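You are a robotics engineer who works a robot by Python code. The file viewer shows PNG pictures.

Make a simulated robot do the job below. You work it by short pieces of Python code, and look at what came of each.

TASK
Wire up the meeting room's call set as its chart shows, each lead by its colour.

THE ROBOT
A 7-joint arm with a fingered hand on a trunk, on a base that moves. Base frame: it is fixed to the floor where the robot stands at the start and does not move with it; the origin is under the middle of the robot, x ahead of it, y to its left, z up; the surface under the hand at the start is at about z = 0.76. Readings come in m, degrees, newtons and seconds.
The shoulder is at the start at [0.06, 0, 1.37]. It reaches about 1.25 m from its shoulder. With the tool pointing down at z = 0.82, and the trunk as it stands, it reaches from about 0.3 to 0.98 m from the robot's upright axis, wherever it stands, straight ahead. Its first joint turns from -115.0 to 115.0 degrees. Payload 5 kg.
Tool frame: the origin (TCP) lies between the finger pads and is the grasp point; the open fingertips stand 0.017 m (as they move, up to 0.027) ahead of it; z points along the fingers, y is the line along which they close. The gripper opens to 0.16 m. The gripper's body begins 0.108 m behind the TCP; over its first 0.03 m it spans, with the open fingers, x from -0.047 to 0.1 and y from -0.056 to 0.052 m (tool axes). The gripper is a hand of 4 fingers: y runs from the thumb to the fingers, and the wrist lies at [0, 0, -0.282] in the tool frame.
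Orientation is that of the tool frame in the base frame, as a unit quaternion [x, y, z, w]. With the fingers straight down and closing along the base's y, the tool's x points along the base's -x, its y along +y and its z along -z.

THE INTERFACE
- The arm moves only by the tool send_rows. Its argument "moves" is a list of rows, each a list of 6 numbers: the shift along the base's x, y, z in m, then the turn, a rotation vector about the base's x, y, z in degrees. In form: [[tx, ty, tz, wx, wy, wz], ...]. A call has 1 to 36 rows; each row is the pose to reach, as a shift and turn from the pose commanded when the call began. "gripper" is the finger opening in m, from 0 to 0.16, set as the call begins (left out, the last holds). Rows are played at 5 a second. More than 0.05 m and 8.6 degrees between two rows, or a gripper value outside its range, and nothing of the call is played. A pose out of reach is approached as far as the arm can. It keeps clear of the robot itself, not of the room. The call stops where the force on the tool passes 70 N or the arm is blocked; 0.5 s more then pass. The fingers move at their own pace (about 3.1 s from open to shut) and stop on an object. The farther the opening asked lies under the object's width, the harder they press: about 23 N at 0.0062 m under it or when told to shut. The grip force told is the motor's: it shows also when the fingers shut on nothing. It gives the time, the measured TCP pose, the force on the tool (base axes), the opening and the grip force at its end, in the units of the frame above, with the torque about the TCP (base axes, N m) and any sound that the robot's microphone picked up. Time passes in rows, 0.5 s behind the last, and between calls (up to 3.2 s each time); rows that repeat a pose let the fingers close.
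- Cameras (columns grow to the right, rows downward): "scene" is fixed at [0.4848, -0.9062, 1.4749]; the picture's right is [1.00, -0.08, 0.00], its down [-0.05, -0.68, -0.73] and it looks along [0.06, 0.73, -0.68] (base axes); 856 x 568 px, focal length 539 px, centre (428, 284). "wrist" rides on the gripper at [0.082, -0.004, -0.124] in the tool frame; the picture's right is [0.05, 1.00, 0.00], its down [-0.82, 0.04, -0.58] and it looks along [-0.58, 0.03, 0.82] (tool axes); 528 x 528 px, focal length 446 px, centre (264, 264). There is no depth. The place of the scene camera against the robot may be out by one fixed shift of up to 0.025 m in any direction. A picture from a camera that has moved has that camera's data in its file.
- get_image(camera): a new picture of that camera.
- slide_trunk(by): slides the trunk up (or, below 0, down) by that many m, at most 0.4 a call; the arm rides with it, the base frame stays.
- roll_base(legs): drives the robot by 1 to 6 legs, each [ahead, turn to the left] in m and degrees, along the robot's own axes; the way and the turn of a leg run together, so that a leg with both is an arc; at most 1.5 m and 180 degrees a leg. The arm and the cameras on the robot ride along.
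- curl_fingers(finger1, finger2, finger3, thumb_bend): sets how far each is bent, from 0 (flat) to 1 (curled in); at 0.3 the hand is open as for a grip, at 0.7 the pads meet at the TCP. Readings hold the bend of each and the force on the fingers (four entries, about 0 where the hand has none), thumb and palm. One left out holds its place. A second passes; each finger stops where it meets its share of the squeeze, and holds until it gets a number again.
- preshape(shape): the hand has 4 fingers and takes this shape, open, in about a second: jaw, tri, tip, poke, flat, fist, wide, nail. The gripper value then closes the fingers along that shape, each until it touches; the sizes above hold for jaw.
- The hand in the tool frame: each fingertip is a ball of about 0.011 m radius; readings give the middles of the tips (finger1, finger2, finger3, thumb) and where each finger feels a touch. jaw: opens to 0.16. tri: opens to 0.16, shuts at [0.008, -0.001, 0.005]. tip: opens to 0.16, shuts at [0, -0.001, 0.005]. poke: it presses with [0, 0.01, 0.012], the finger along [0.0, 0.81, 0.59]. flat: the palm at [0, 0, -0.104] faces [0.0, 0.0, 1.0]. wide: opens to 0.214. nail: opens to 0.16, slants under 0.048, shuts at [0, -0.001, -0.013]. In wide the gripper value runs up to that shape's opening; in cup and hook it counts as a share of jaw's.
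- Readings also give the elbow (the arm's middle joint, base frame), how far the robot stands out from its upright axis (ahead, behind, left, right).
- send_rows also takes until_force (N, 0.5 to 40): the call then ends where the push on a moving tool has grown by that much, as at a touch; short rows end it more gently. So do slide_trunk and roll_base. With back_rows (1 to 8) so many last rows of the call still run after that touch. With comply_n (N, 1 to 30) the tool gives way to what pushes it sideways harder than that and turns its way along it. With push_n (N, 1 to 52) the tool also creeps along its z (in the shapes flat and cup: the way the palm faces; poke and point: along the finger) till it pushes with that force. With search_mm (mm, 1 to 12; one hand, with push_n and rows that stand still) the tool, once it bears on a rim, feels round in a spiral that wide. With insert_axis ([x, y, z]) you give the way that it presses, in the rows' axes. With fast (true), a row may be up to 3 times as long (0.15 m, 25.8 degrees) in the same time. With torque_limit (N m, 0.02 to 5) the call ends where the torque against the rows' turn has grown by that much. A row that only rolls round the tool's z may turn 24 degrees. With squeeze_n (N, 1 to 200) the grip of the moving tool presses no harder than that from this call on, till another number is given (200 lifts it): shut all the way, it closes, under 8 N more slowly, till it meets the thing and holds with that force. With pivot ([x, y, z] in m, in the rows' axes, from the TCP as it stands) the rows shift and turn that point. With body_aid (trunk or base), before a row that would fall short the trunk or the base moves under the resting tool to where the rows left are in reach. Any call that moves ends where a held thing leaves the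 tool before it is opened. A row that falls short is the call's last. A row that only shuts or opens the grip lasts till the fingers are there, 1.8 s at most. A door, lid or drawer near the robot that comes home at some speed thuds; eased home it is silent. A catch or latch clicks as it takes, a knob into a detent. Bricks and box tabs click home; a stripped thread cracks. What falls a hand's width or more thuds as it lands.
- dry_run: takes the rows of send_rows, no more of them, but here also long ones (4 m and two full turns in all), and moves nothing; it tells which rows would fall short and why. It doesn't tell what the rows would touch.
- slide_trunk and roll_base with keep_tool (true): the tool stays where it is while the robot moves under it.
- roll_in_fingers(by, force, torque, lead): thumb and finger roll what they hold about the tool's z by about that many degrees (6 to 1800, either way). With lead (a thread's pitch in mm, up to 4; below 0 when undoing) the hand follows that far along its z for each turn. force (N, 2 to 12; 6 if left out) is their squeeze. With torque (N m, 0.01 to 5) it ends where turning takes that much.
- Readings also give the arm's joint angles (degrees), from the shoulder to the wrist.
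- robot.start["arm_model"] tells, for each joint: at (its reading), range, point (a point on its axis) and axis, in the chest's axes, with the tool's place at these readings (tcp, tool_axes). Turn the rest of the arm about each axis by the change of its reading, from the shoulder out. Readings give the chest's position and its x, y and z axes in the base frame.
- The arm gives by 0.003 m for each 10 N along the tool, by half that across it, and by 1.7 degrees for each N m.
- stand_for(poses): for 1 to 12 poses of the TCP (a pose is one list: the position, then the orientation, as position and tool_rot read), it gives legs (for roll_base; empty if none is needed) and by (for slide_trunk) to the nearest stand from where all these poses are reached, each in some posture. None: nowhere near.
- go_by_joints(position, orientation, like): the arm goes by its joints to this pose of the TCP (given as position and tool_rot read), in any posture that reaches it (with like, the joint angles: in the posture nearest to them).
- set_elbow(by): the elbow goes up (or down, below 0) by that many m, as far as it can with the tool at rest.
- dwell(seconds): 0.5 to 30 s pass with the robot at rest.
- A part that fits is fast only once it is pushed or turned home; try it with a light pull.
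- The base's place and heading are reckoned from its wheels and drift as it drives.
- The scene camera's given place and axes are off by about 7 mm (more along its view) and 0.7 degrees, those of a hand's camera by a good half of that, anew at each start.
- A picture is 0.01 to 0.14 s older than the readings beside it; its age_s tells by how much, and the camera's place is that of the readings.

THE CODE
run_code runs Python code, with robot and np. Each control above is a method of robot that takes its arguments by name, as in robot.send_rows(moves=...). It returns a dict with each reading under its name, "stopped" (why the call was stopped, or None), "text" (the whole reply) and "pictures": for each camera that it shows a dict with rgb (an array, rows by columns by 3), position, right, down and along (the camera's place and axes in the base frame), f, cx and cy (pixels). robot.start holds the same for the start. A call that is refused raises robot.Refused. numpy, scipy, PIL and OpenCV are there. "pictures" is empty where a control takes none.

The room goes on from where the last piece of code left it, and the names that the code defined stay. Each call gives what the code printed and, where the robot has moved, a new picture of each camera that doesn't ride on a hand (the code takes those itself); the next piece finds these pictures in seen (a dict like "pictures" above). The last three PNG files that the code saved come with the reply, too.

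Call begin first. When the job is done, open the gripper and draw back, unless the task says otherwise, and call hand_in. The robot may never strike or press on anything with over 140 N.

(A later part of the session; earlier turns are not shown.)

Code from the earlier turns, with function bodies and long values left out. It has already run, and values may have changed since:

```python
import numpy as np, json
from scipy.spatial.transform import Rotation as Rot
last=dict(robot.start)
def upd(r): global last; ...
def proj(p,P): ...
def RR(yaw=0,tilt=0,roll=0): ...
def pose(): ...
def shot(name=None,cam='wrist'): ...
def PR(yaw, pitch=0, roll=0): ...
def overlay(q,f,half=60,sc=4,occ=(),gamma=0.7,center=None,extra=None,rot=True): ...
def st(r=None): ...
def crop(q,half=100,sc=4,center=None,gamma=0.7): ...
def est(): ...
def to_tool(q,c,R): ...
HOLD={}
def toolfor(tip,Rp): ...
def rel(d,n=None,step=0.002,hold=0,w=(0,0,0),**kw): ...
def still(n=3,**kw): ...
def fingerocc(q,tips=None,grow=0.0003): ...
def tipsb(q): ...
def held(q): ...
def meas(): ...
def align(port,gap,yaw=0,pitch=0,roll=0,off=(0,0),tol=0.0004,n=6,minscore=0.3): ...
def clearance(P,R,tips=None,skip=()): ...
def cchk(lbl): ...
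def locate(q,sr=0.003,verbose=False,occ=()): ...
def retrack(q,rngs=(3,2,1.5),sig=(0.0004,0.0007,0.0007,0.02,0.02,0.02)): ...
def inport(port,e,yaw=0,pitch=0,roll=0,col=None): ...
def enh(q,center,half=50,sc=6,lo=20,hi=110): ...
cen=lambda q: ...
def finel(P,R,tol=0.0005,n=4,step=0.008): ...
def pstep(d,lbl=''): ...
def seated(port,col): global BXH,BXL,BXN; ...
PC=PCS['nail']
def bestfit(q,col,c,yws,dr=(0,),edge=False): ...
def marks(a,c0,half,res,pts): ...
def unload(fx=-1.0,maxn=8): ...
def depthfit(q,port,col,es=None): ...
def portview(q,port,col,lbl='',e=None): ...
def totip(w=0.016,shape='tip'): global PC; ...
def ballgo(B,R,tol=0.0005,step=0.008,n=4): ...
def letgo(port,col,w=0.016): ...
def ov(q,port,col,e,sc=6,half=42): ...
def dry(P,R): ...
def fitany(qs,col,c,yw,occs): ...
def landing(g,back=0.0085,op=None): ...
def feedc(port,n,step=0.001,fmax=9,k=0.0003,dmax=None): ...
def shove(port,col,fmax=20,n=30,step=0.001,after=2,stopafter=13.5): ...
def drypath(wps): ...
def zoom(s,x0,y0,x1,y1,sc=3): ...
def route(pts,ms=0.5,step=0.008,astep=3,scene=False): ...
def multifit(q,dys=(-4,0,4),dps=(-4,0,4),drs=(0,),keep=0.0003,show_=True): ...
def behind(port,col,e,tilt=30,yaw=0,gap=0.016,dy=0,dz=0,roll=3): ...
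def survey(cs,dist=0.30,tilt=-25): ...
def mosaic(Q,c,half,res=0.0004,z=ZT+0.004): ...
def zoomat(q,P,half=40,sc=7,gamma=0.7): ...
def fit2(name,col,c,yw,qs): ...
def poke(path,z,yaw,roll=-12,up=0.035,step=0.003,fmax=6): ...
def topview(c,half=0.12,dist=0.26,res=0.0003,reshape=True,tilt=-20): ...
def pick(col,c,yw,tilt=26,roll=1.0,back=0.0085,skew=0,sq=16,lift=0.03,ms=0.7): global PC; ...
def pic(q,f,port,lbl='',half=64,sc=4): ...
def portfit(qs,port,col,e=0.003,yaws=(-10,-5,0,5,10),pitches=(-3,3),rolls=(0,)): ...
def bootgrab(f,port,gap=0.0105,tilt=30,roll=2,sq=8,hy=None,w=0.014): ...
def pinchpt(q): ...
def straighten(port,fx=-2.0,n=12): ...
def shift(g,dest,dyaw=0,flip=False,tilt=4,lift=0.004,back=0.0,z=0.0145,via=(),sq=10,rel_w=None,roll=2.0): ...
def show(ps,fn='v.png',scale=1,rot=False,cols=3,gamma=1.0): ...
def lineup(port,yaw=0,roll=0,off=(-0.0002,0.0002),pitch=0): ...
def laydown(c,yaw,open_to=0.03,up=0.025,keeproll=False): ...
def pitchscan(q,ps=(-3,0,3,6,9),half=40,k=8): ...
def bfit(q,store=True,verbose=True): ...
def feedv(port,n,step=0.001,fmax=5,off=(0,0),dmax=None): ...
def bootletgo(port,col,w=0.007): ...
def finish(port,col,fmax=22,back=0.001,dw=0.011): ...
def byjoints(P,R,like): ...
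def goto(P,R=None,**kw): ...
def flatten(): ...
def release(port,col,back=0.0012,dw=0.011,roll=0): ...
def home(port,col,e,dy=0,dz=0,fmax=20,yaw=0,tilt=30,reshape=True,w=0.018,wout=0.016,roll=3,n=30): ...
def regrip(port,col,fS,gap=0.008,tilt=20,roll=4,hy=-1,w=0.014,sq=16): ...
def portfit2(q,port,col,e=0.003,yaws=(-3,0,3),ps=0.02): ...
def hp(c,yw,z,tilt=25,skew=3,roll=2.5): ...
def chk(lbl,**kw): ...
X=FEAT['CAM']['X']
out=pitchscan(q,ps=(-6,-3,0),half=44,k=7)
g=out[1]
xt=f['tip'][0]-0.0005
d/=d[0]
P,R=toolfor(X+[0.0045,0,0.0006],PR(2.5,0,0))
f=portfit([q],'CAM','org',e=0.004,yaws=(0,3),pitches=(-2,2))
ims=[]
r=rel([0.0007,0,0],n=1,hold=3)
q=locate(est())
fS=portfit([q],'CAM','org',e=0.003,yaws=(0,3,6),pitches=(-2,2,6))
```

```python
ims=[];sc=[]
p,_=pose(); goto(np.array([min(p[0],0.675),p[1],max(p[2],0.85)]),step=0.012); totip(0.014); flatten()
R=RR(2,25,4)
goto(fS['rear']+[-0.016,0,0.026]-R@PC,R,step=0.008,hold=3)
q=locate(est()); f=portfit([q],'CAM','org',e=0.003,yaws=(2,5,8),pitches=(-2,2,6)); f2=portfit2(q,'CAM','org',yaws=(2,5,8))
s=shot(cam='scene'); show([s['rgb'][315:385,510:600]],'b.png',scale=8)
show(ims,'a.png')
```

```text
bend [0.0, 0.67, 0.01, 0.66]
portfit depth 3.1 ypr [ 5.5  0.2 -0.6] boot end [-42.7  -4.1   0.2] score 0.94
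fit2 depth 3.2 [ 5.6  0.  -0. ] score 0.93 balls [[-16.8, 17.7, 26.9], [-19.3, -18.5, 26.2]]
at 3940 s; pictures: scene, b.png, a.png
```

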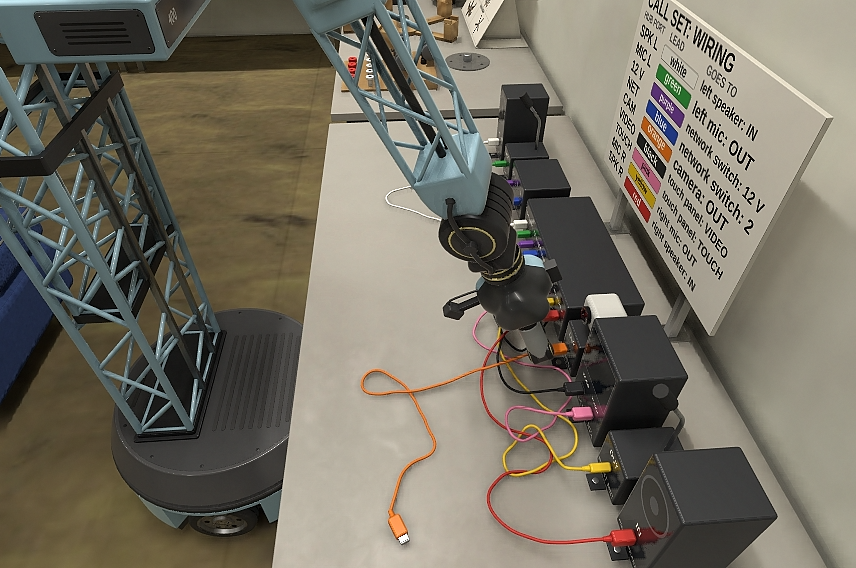

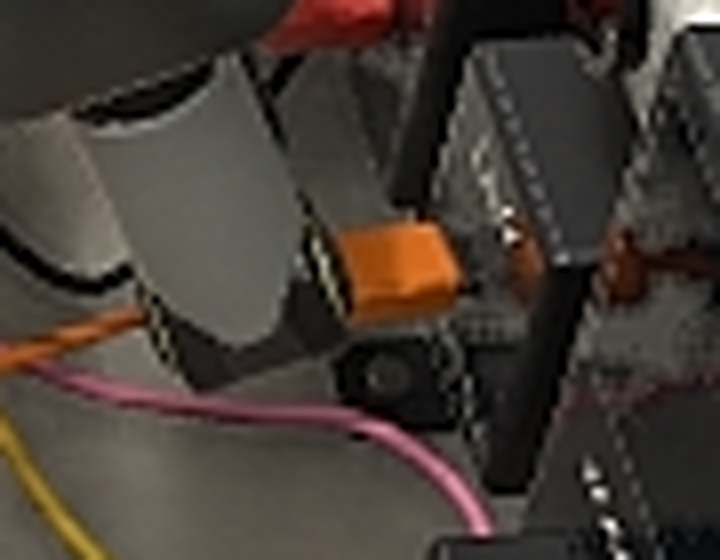

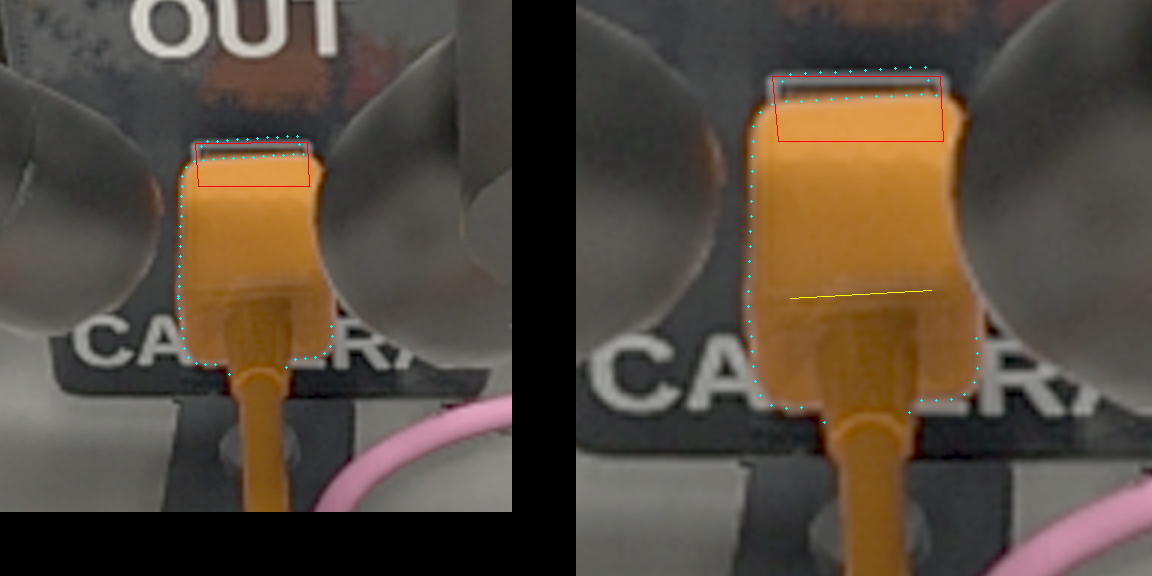

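```python
ims=[];sc=[]
u=f['R'][:,0].copy(); u[2]=0
B=f['rear']-u*0.0074; B[2]=X[2]+0.0004
R=RR(4,25,4)
goto(B-u*0.005+[0,0,0.014]-R@PC,R,step=0.006,astep=2); goto(B-u*0.004+[0,0,0.004]-R@PC,R,step=0.004)
q=ballgo(B,R,step=0.003); st()
f=portfit([q],'CAM','org',e=0.003,yaws=(2,5,8),pitches=(-2,2))
print('balls',np.round(1000*(tipsb(q)[[1,3]]-f['rear'])@f['R'],1).tolist(),'pinch',np.round((pinchpt(q)-X)*1000,1))
f2=portfit2(q,'CAM','org',yaws=(2,5,8))
a=overlay(q,f2,48,6,fingerocc(q),center=proj(q,f2['rear']),gamma=0.55,extra=[(proj(q,tipsb(q)[[1,3]]),(0,255,0))]); ims.append(a)
show(ims,'a.png')
```

```text
t 3943.8 pos [0.7033, -0.3666, 0.8052] F [0.15, 0.13, 0.2] w 0.1353 gf 0.0 ff [0.0, 0.1, 0.0, 0.1, 0.1, 0.1] tips [0.0006, 0.0163, 0.0062] [0.0001, -0.02, 0.0044] b [0.0, 0.67, 0.01, 0.66] | 
portfit depth 3.3 ypr [ 5.3  0.8 -2.4] boot end [-42.5  -4.3  -0.1] score 0.91
balls [[-6.9, 17.8, 1.4], [-8.3, -18.5, -1.0]] pinch [-40.2  -3.7   0.2]
fit2 depth 2.9 [5.8 0.  0. ] score 0.89 balls [[-6.4, 17.9, 0.1], [-8.1, -18.4, -0.8]]
at 3944 s; pictures: scene, a.png
```

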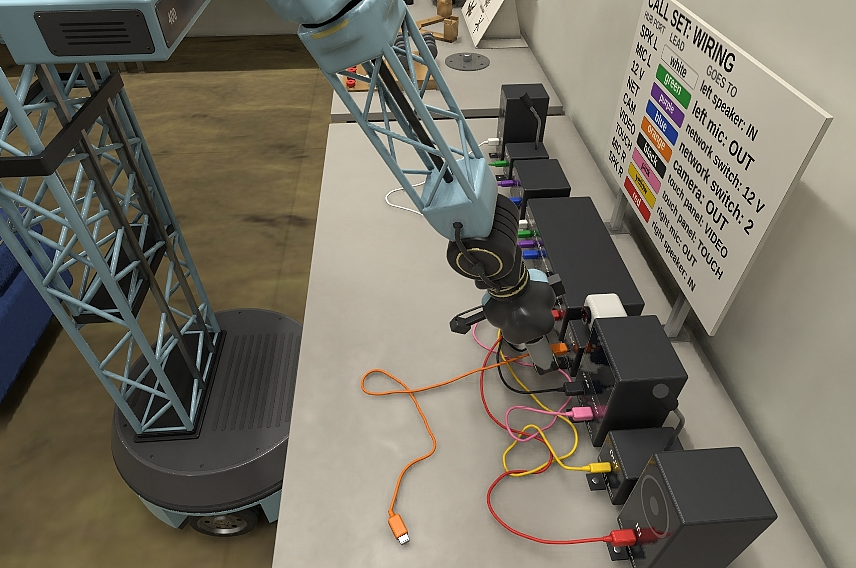

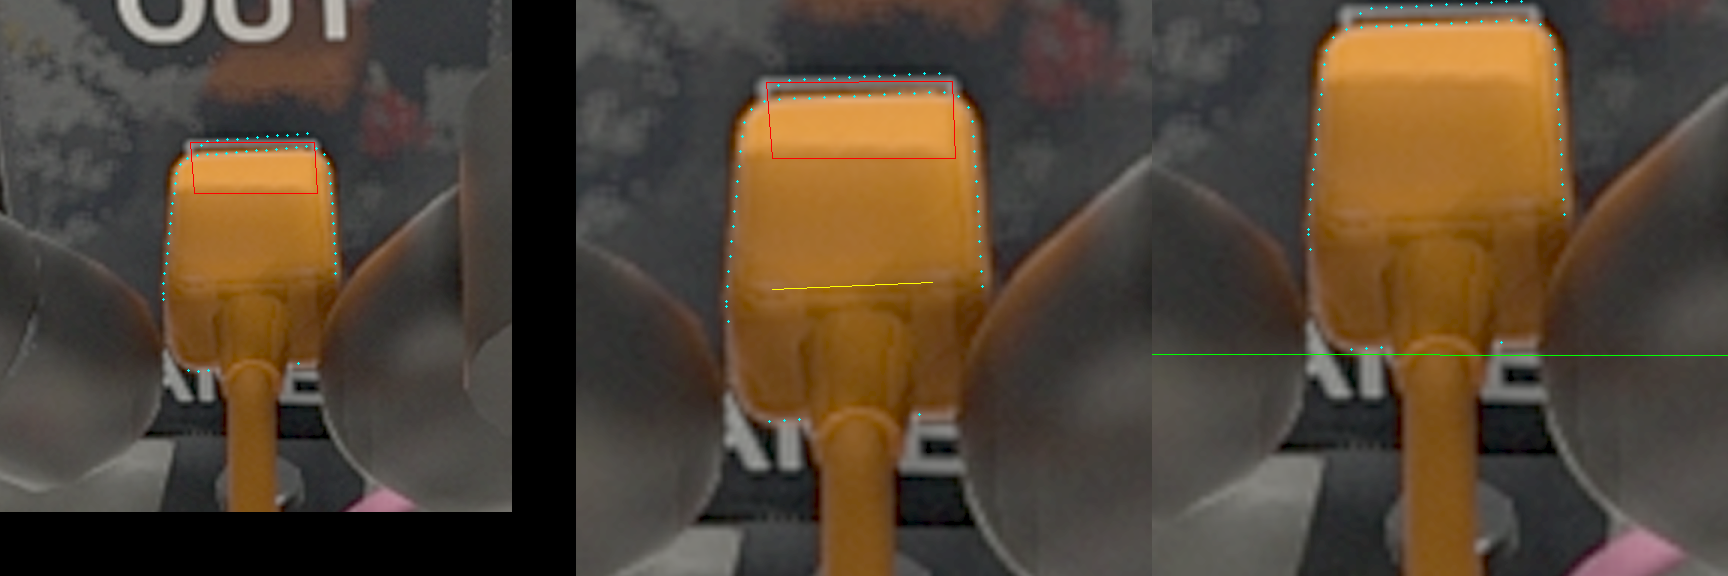

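```python
ims=[];sc=[]
rel([0,-0.0006,0.0004],n=1,hold=3); q=locate(est()); print(np.round((pinchpt(q)-X)*1000,1))
still(9,gripper=0.0,squeeze_n=20); st(); flatten(); still(3); st()
q=locate(est())
f=portfit([q],'CAM','org',e=0.003,yaws=(0,3,6),pitches=(-2,2))
print('balls',np.round(1000*(tipsb(q)[[1,3]]-f['rear'])@f['R'],1).tolist(),'pinch',np.round((pinchpt(q)-X)*1000,1))
f2=portfit2(q,'CAM','org',yaws=(0,3,6))
ims.append(crop(q,48,6,center=proj(q,f2['rear']),gamma=0.55))
show(ims,'a.png')
```

```text
[-40.3  -4.8   1.1]
t 3947.6 pos [0.7019, -0.3689, 0.8057] F [-1.21, 0.83, 0.22] w 0.0049 gf 20.1 ff [0.1, 7.3, 0.1, 0.0, 6.3, 0.0] tips [-0.0001, 0.0094, 0.0054] [0.0002, -0.0142, 0.0034] b [0.26, 0.71, 0.26, 0.69] | touch: [-, [-0.0052, 0.0053, 0.0067], -, [-0.0023, -0.0056, 0.0052]]
bend [0.0, 0.71, 0.04, 0.69]
t 3955.6 pos [0.7019, -0.369, 0.8056] F [-1.9, 0.57, -0.15] w 0.1293 gf 7.3 ff [0.0, 8.1, 0.1, 0.0, 7.0, 0.1] tips [0.0001, 0.0093, 0.0032] [0.0002, -0.0142, 0.0034] b [0.0, 0.71, 0.04, 0.69] | touch: [-, [-0.0037, 0.0051, 0.0074], -, [-0.0016, -0.006, 0.0053]]
portfit depth 2.3 ypr [ 6.9 -6.1  1.8] boot end [-43.1  -5.5   4.8] score 0.95
balls [[-8.2, 10.9, -1.2], [-9.3, -12.5, -2.6]] pinch [-41.9  -5.3   2.9]
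fit2 depth 4.7 [ 4.2 -0.   0. ] score 0.92 balls [[-10.8, 9.3, 3.7], [-11.0, -14.1, 1.7]]
at 3956 s; pictures: scene, a.png
```

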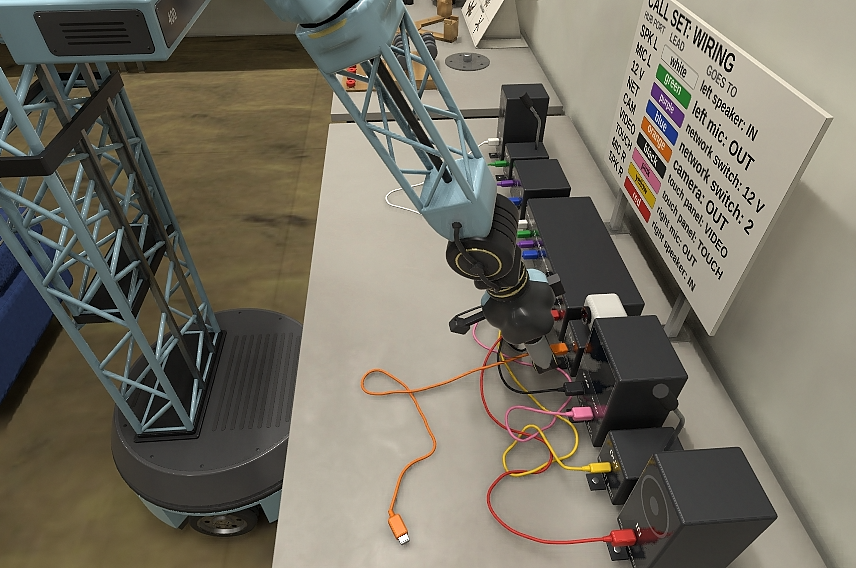

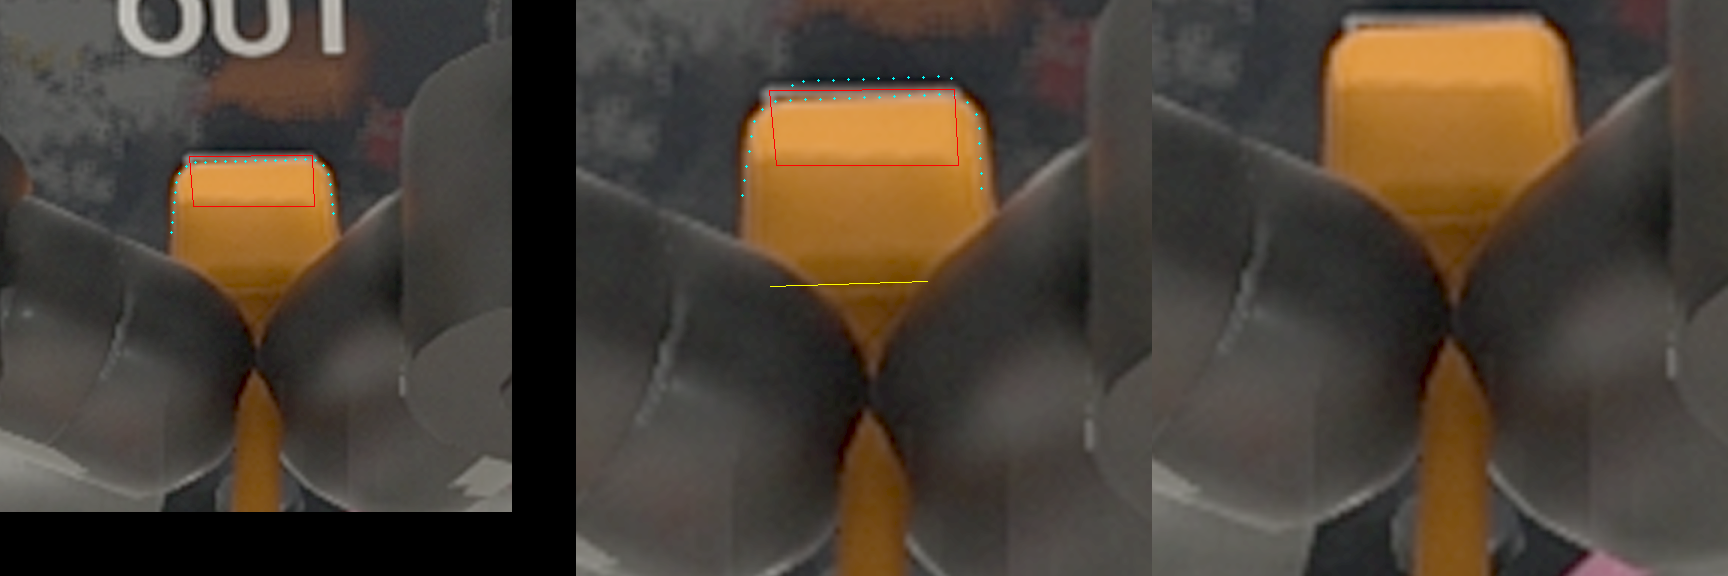

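```python
ims=[];sc=[]
still(6,gripper=0.013,squeeze_n=200); st()
q=locate(est())
f=portfit([q],'CAM','org',e=0.003,yaws=(2,5,8),pitches=(-2,2))
print('balls',np.round(1000*(tipsb(q)[[1,3]]-f['rear'])@f['R'],1).tolist(),'pinch',np.round((pinchpt(q)-X)*1000,1))
f2=portfit2(q,'CAM','org',yaws=(2,5,8))
a=overlay(q,f2,48,6,fingerocc(q),center=proj(q,f2['rear']),gamma=0.55,extra=[(proj(q,tipsb(q)[[1,3]]),(0,255,0))]); ims.append(a)
show(ims,'a.png')
```

```text
t 3957.2 pos [0.7023, -0.3691, 0.8054] F [-0.52, 0.28, 0.23] w 0.0134 gf 0.1 ff [0.0, 0.0, 0.0, 0.0, 0.0, 0.0] tips [0.0002, 0.0171, 0.0059] [0.0, -0.0192, 0.0039] b [0.0, 0.67, 0.01, 0.67] | 
portfit depth 3.6 ypr [ 3.3  1.2 -0.1] boot end [-42.4  -2.5  -0.3] score 0.94
balls [[-8.3, 16.0, 2.1], [-8.8, -20.3, 1.2]] pinch [-40.8  -3.8   1.4]
fit2 depth 3.4 [ 3.6  0.1 -0. ] score 0.92 balls [[-8.1, 16.2, 1.4], [-8.7, -20.1, 0.6]]
at 3957 s; pictures: scene, a.png
```

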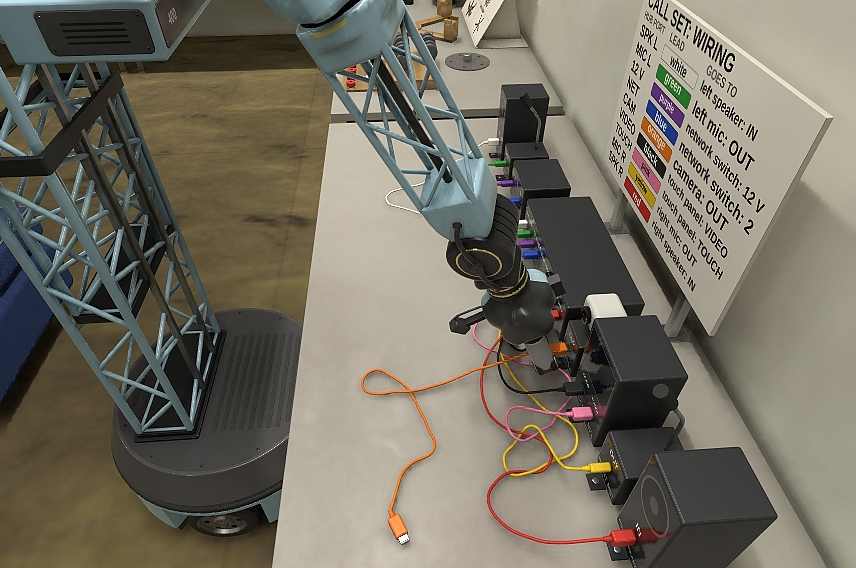

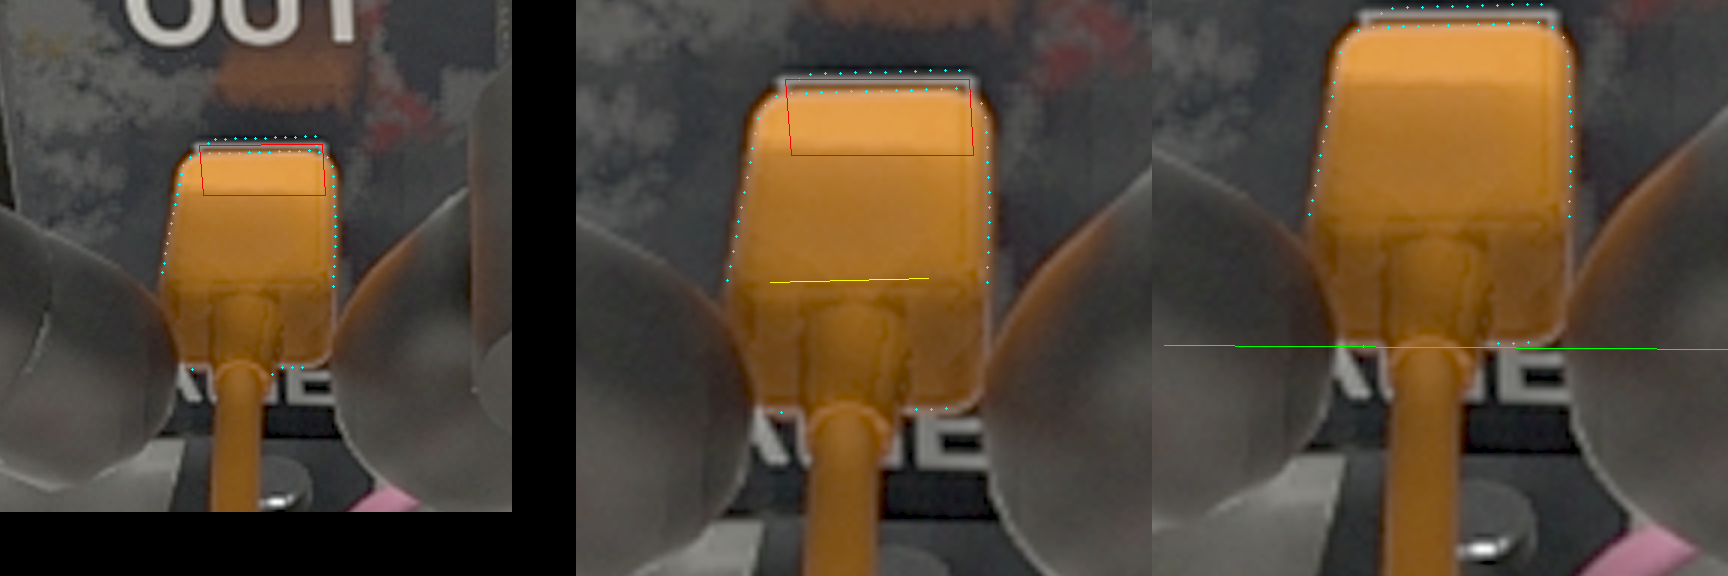

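```python
ims=[];sc=[]
R=RR(3,25,4)
q=ballgo(X+[-0.0402,-0.0026,-0.0005],R,step=0.002,tol=0.0004,n=5); print(np.round((pinchpt(q)-X)*1000,1),last['mean force'],last['finger forces'])
a=crop(q,48,6,center=proj(q,f2['rear']),gamma=0.55); ims.append(a)
still(9,gripper=0.0,squeeze_n=20); st()
q=locate(est()); ims.append(crop(q,48,6,center=proj(q,f2['rear']),gamma=0.55))
for i in range(2): upd(robot.curl_fingers(finger1=0,finger3=0))
still(3); st()
q=locate(est())
f=portfit([q],'CAM','org',e=0.003,yaws=(0,3,6),pitches=(-2,2))
print('balls',np.round(1000*(tipsb(q)[[1,3]]-f['rear'])@f['R'],1).tolist(),'pinch',np.round((pinchpt(q)-X)*1000,1))
f2=portfit2(q,'CAM','org',yaws=(0,3,6))
ims.append(crop(q,48,6,center=proj(q,f2['rear']),gamma=0.55))
show(ims,'a.png')
```

```text
[-40.4  -3.4  -0.9] [0.4, 0.36, 0.12] [0.1, 0.0, 0.1, 0.0, 0.1, 0.0]
t 3965.4 pos [0.7034, -0.3672, 0.8037] F [-1.96, 0.11, 0.04] w 0.0069 gf 19.9 ff [0.0, 6.8, 0.0, 0.0, 8.4, 0.1] tips [-0.0005, 0.0107, 0.0038] [-0.0004, -0.0128, 0.0026] b [0.26, 0.71, 0.27, 0.69] | touch: [-, [-0.0038, 0.005, 0.0048], -, [-0.0035, -0.0061, 0.0047]]
t 3968.0 pos [0.7034, -0.3674, 0.8036] F [-2.46, -0.49, -0.06] w 0.1284 gf 7.5 ff [0.0, 7.1, 0.0, 0.0, 8.2, 0.1] tips [-0.0005, 0.0107, 0.0038] [-0.0004, -0.0128, 0.0026] b [0.01, 0.71, 0.0, 0.69] | touch: [-, [-0.0036, 0.0054, 0.0041], -, [-0.0039, -0.0051, 0.0044]]
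portfit depth 2.8 ypr [ 5.3 -5.3  0.9] boot end [-42.8  -4.    4.2] score 0.95
balls [[-7.5, 11.8, -2.7], [-9.0, -11.7, -3.0]] pinch [-41.3  -3.    1.2]
fit2 depth 4.8 [ 3.4 -0.   0. ] score 0.93 balls [[-9.9, 10.7, 1.3], [-10.6, -12.8, 0.8]]
at 3968 s; pictures: scene, a.png
```

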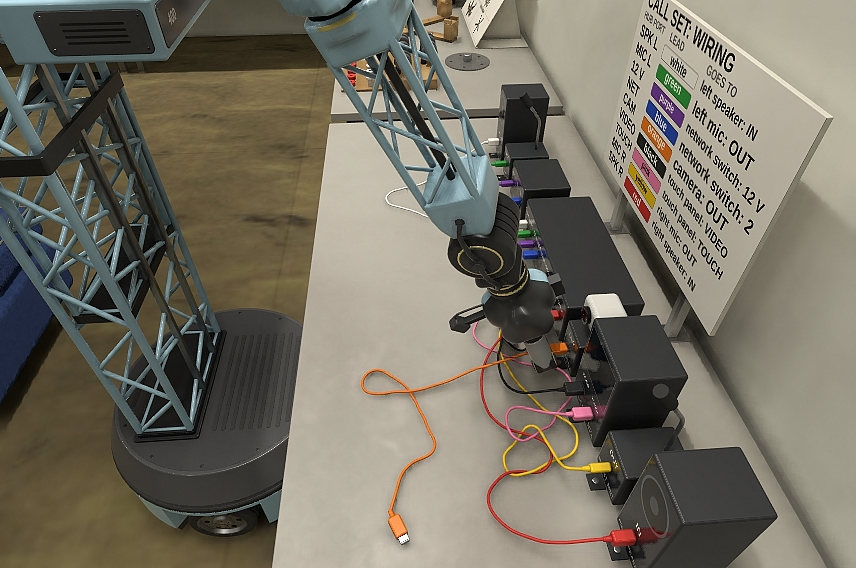

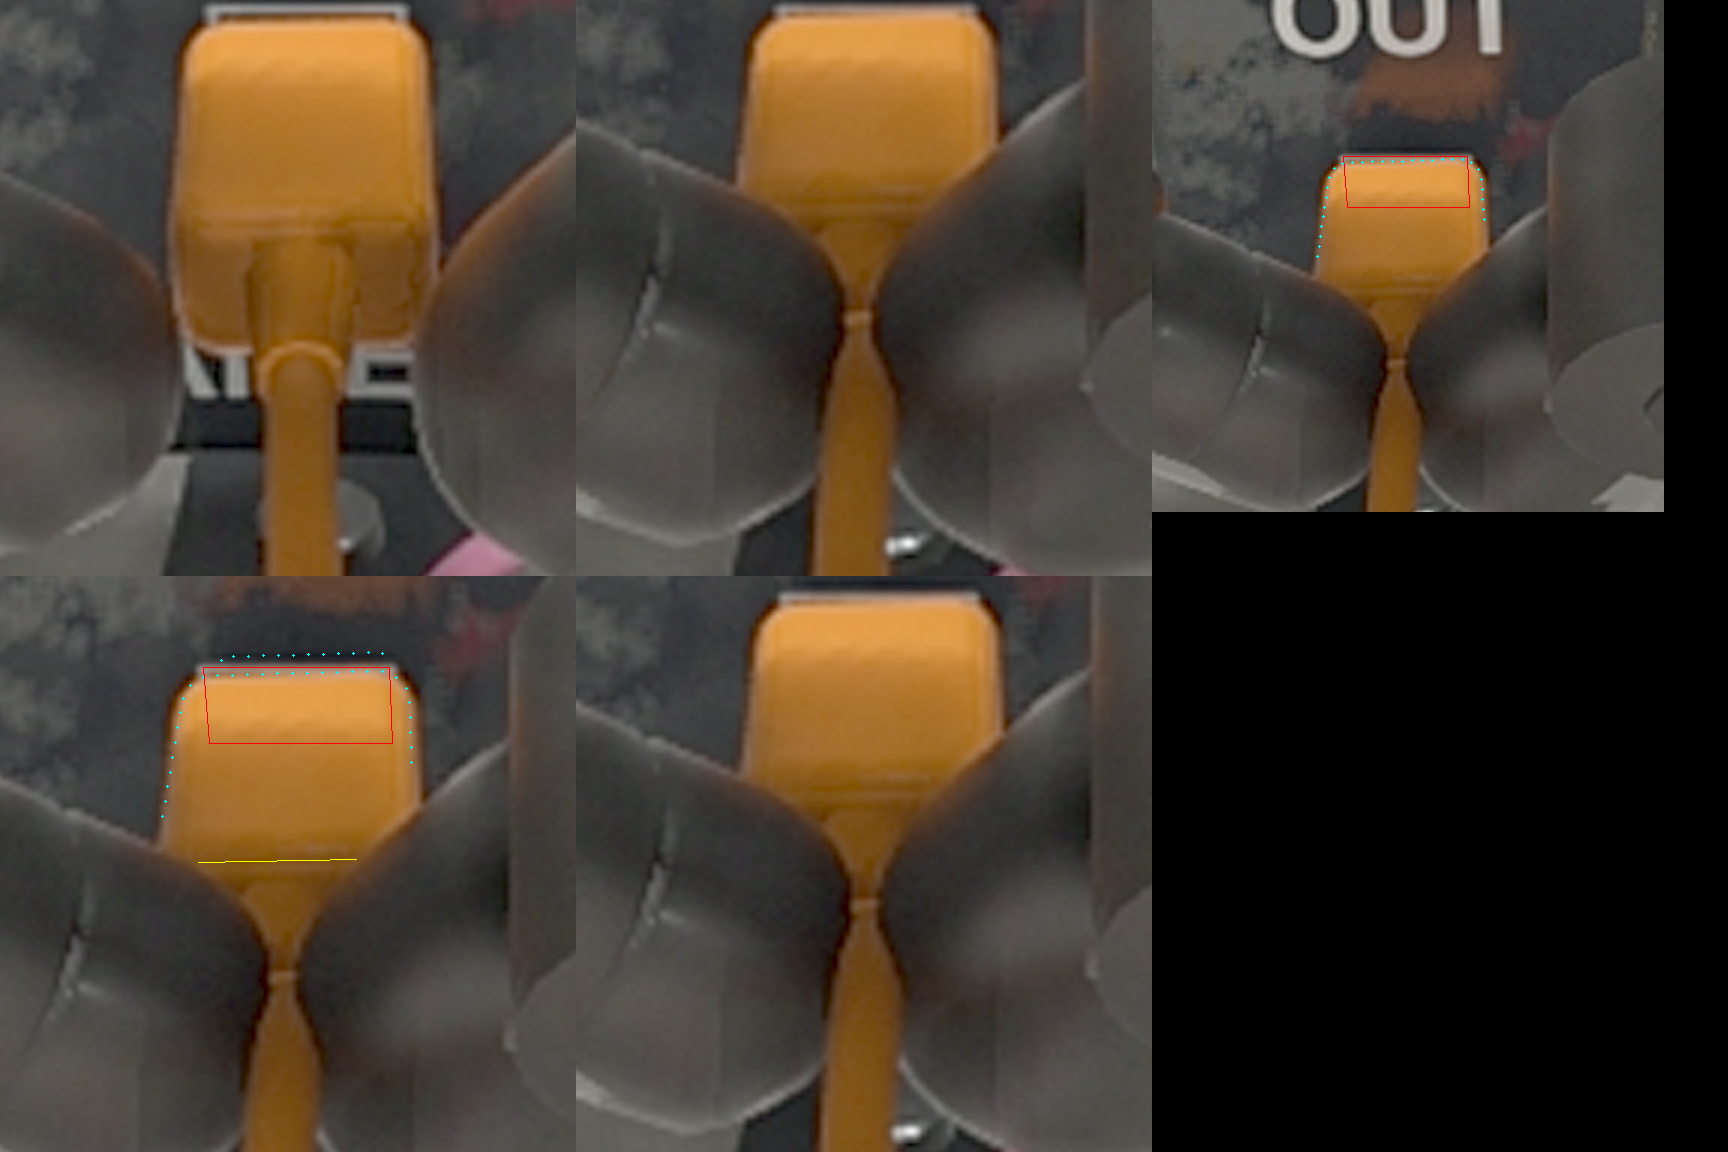

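```python
ims=[];sc=[]
still(10,gripper=0.0,squeeze_n=22); st()
for i in range(2): upd(robot.curl_fingers(finger1=0,finger3=0))
still(3); st()
q=locate(est())
f=portfit([q],'CAM','org',e=0.003,yaws=(0,3,6),pitches=(-2,2))
print('balls',np.round(1000*(tipsb(q)[[1,3]]-f['rear'])@f['R'],1).tolist(),'pinch',np.round((pinchpt(q)-X)*1000,1))
f2=portfit2(q,'CAM','org',yaws=(0,3,6))
ims.append(crop(q,48,6,center=proj(q,f2['rear']),gamma=0.55))
show(ims,'a.png')
```

```text
t 3970.2 pos [0.7034, -0.367, 0.8037] F [-3.01, 0.03, 0.06] w 0.0063 gf 21.6 ff [0.0, 8.4, 0.0, 0.1, 10.0, 0.0] tips [-0.0005, 0.0088, 0.0038] [-0.0004, -0.0128, 0.0026] b [0.25, 0.71, 0.27, 0.69] | touch: [-, [-0.0045, 0.0049, 0.0045], -, [-0.0027, -0.0048, 0.0041]]
t 3972.8 pos [0.7034, -0.3671, 0.8037] F [-2.93, 0.7, 0.19] w 0.1277 gf 12.0 ff [0.0, 11.5, 0.0, 0.0, 13.1, 0.0] tips [-0.0005, 0.0088, 0.0038] [-0.0004, -0.0128, 0.0026] b [0.01, 0.71, 0.02, 0.69] | touch: [-, [-0.004, 0.0044, 0.0052], -, [-0.0021, -0.0052, 0.003]]
portfit depth 3.0 ypr [ 5.  -5.1  1.4] boot end [-42.6  -3.8   4.1] score 0.94
balls [[-7.9, 10.0, -2.7], [-9.1, -11.6, -2.8]] pinch [-41.3  -3.7   1.2]
fit2 depth 4.8 [ 3.3 -0.  -0. ] score 0.94 balls [[-10.0, 9.0, 1.2], [-10.7, -12.6, 0.8]]
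at 3973 s; pictures: scene, a.png
```

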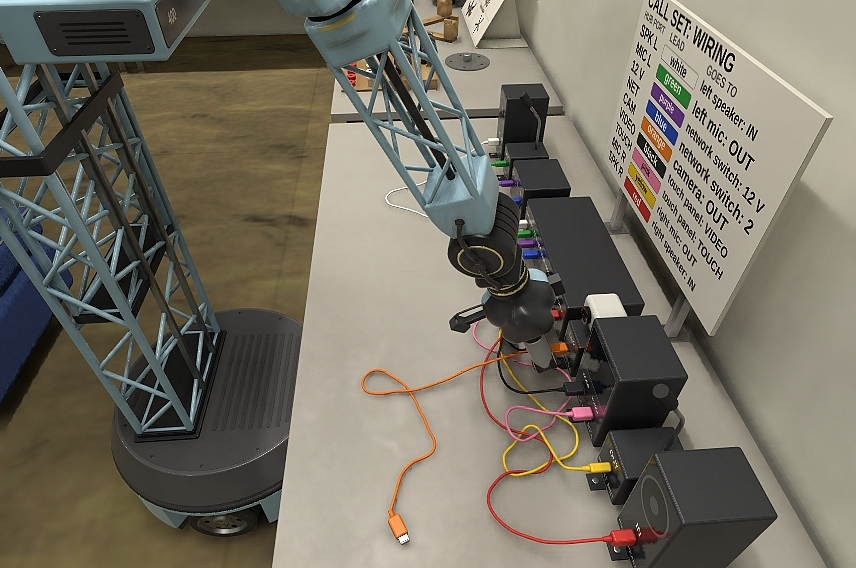

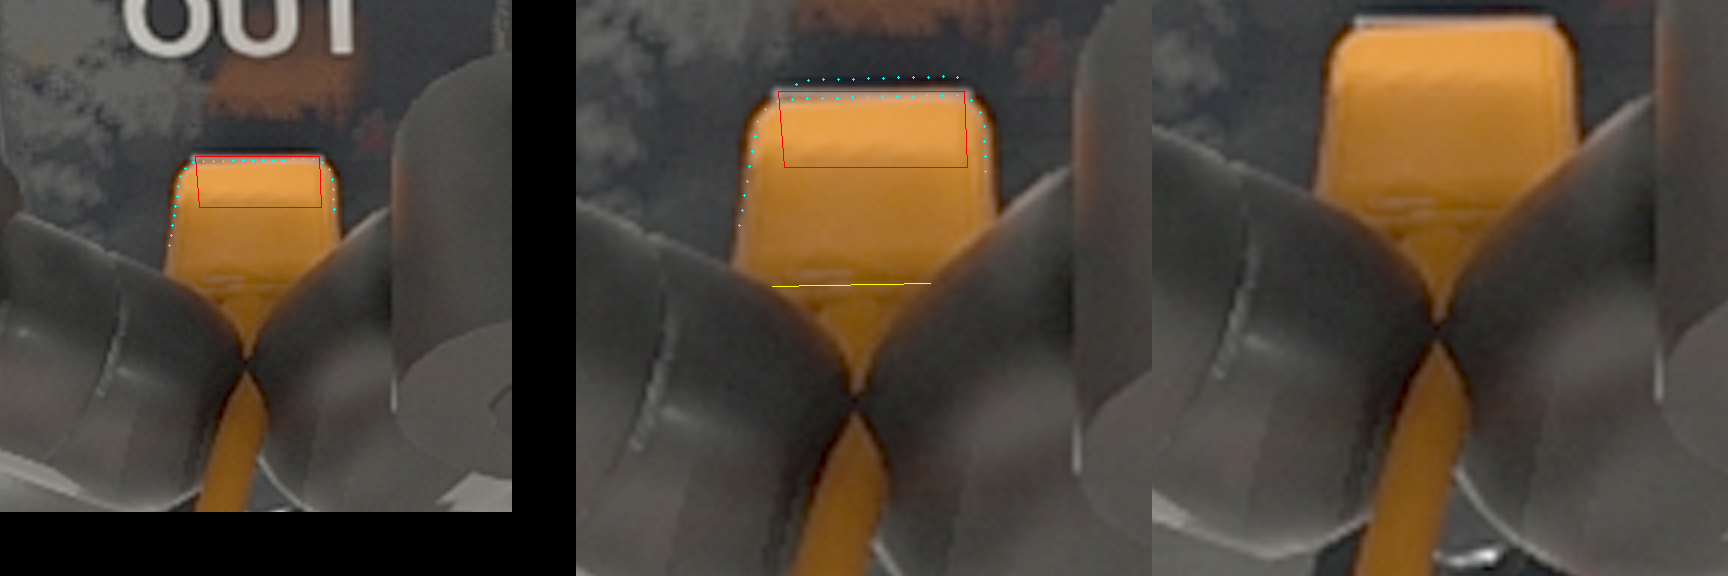

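```python
ims=[];sc=[]
Rm=Rot.from_matrix(f['R'])*Rot.from_rotvec(0.5*(Rot.from_matrix(f['R']).inv()*Rot.from_matrix(f2['R'])).as_rotvec())
HOLD['col']='org'; HOLD['c'],HOLD['R']=to_tool(q,0.5*(f['c']+f2['c']),Rm.as_matrix())
for i in range(10):
    s=0.001 if i<7 else 0.002
    r=rel([-s,-0.05*s,0],n=1,hold=2)
    q,f=meas()
    print(i,r['mean force'],r['finger forces'][1:5],'tip',np.round((f['tip']-X)*1000,1),round(f['score'],2),r.get('heard',''))
    if i in (3,6,9): pic(q,f,'CAM',str(i))
    if r['mean force'][0]>6: break
st()
show(ims,'a.png')
```

```text
0 [-1.14, 0.62, 0.32] [10.9, 0.0, 0.0, 12.7] tip [ 4.2  0.2 -0. ] 0.94 
1 [1.39, 0.82, 0.07] [10.0, 0.1, 0.0, 12.4] tip [ 3.9  0.3 -0.2] 0.86 
2 [3.26, 1.22, -0.05] [10.0, 0.0, 0.0, 12.2] tip [ 2.7 -0.2 -0.4] 0.63 
3 [-0.62, 0.35, -0.32] [10.9, 0.1, 0.1, 13.2] tip [ 0.4 -0.7 -0.1] 0.8 
4 [0.37, -0.77, -0.13] [10.2, 0.0, 0.0, 13.5] tip [-0.4 -0.7 -0.3] 0.55 
5 [-0.04, 0.15, 0.01] [10.1, 0.0, 0.1, 13.5] tip [-1.4 -0.7 -0.5] 0.55 
6 [0.14, -0.02, -0.04] [10.1, 0.0, 0.1, 13.6] tip [-2.4 -0.6 -0.7] 0.55 
7 [-0.24, 0.12, -0.37] [10.1, 0.0, 0.0, 13.5] tip [-4.7 -0.5 -0.8] 0.55 
8 [0.1, 0.08, 0.46] [10.2, 0.1, 0.0, 13.7] tip [-6.5 -0.6 -0.1] 0.54 
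9 [0.33, -0.03, -0.02] [10.2, 0.0, 0.1, 13.8] tip [-8.5 -0.7 -0.5] 0.55 
t 3979.9 pos [0.6907, -0.3688, 0.8031] F [0.33, -0.03, -0.02] w 0.1276 gf 11.8 ff [0.0, 10.2, 0.0, 0.1, 13.8, 0.1] tips [-0.0005, 0.0088, 0.0038] [-0.0005, -0.0117, 0.0031] b [0.01, 0.71, 0.02, 0.69] | touch: [-, [-0.003, 0.0035, 0.0036], -, [-0.002, -0.0032, 0.0035]]
at 3980 s; pictures: scene, a.png
```

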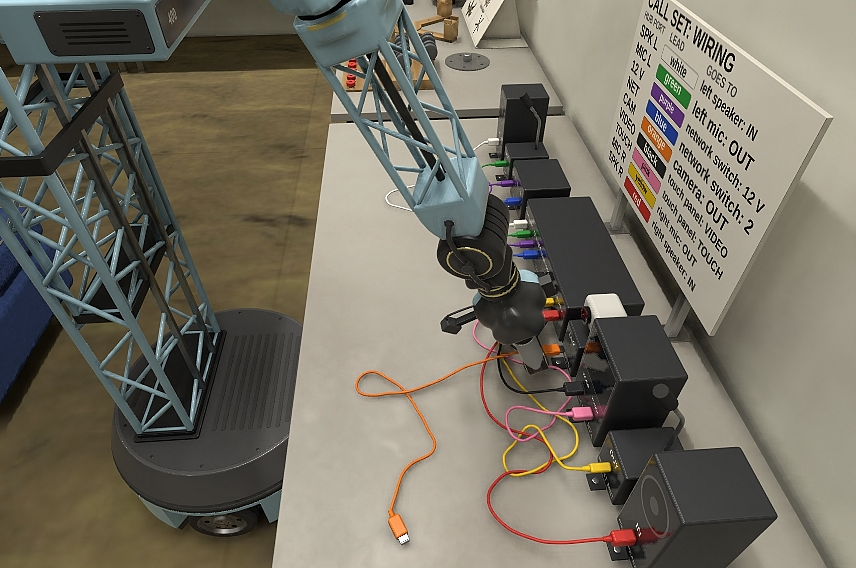

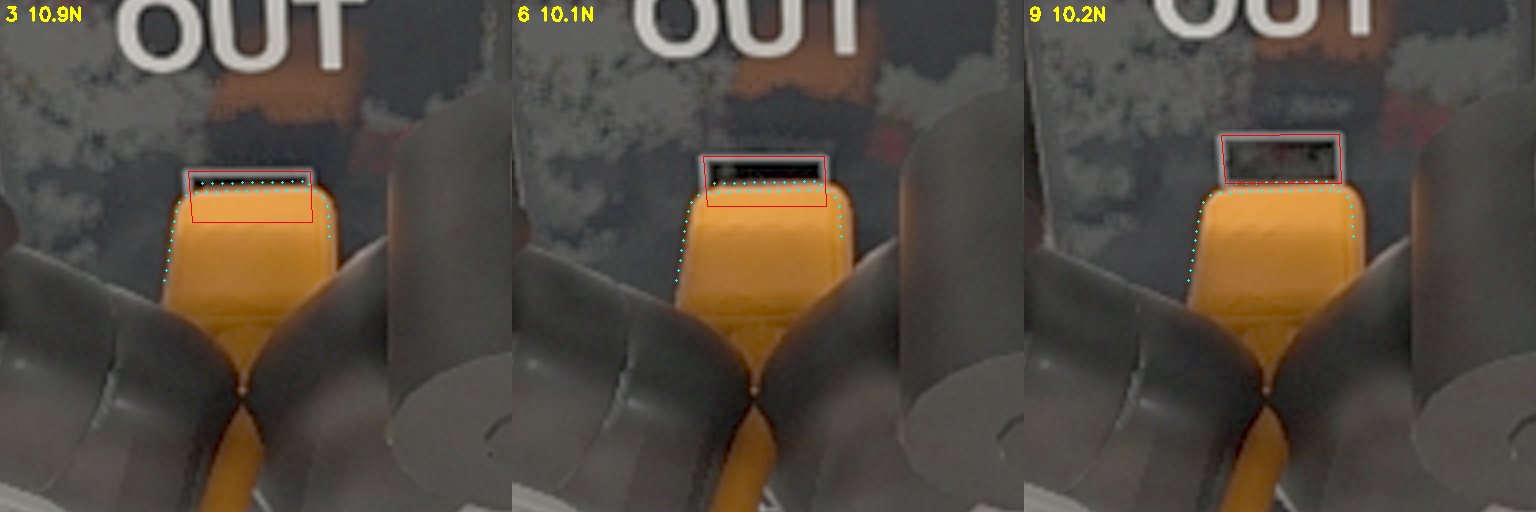

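```python
ims=[];sc=[]
f=bfit(q)
p,R=pose()
def chk2(lbl):
    q=est(); f=held(q); print(lbl,last.get('mean force'),last['finger forces'][1:5],'score %.2f'%f['score'],'tip',f['tip']); return q,f
goto(p+[-0.008,0,0.045],R,step=0.004,hold=2); q,f=chk2('up'); pic(q,f,None,'up')
for k,y in enumerate((0.05,0.10,0.15,0.2007)):
    goto(p+[-0.008,y,0.045],R,step=0.005,hold=2); q,f=chk2(y)
    if f['score']<0.7: f=bfit(q)
    pic(q,f,None,str(y))
    if f['score']<0.7: break
ims.append(q['rgb'][::-1,::-1])
show(ims,'a.png')
```

```text
bfit 0.96 tip [ 0.7372 -0.3661  0.8003] rel hand [ -0.2 -25.8  -4.9] balls [[-22.8, 9.7, -0.5], [-23.0, -10.7, -1.6]]
up [0.47, 0.16, -0.28] [10.2, 0.1, 0.0, 13.7] score 0.96 tip [ 0.729  -0.3653  0.8444]
0.05 [-0.19, 0.47, -0.99] [10.8, 0.0, 0.0, 14.2] score 0.82 tip [ 0.7312 -0.3184  0.8446]
goto None pos [ 0.68   -0.2697  0.8499] err 0.0034 0.0 F [-0.4, -0.6, -0.3]
0.1 [0.27, 0.16, -0.58] [10.7, 0.0, 0.0, 14.2] score 0.80 tip [ 0.7281 -0.2688  0.8467]
0.15 [0.42, 0.48, -0.67] [10.7, 0.0, 0.0, 14.2] score 0.77 tip [ 0.7318 -0.2184  0.8449]
0.2007 [0.28, 0.17, -0.75] [10.5, 0.0, 0.0, 14.2] score 0.74 tip [ 0.7303 -0.1651  0.8466]
at 3994 s; pictures: scene, a.png
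```

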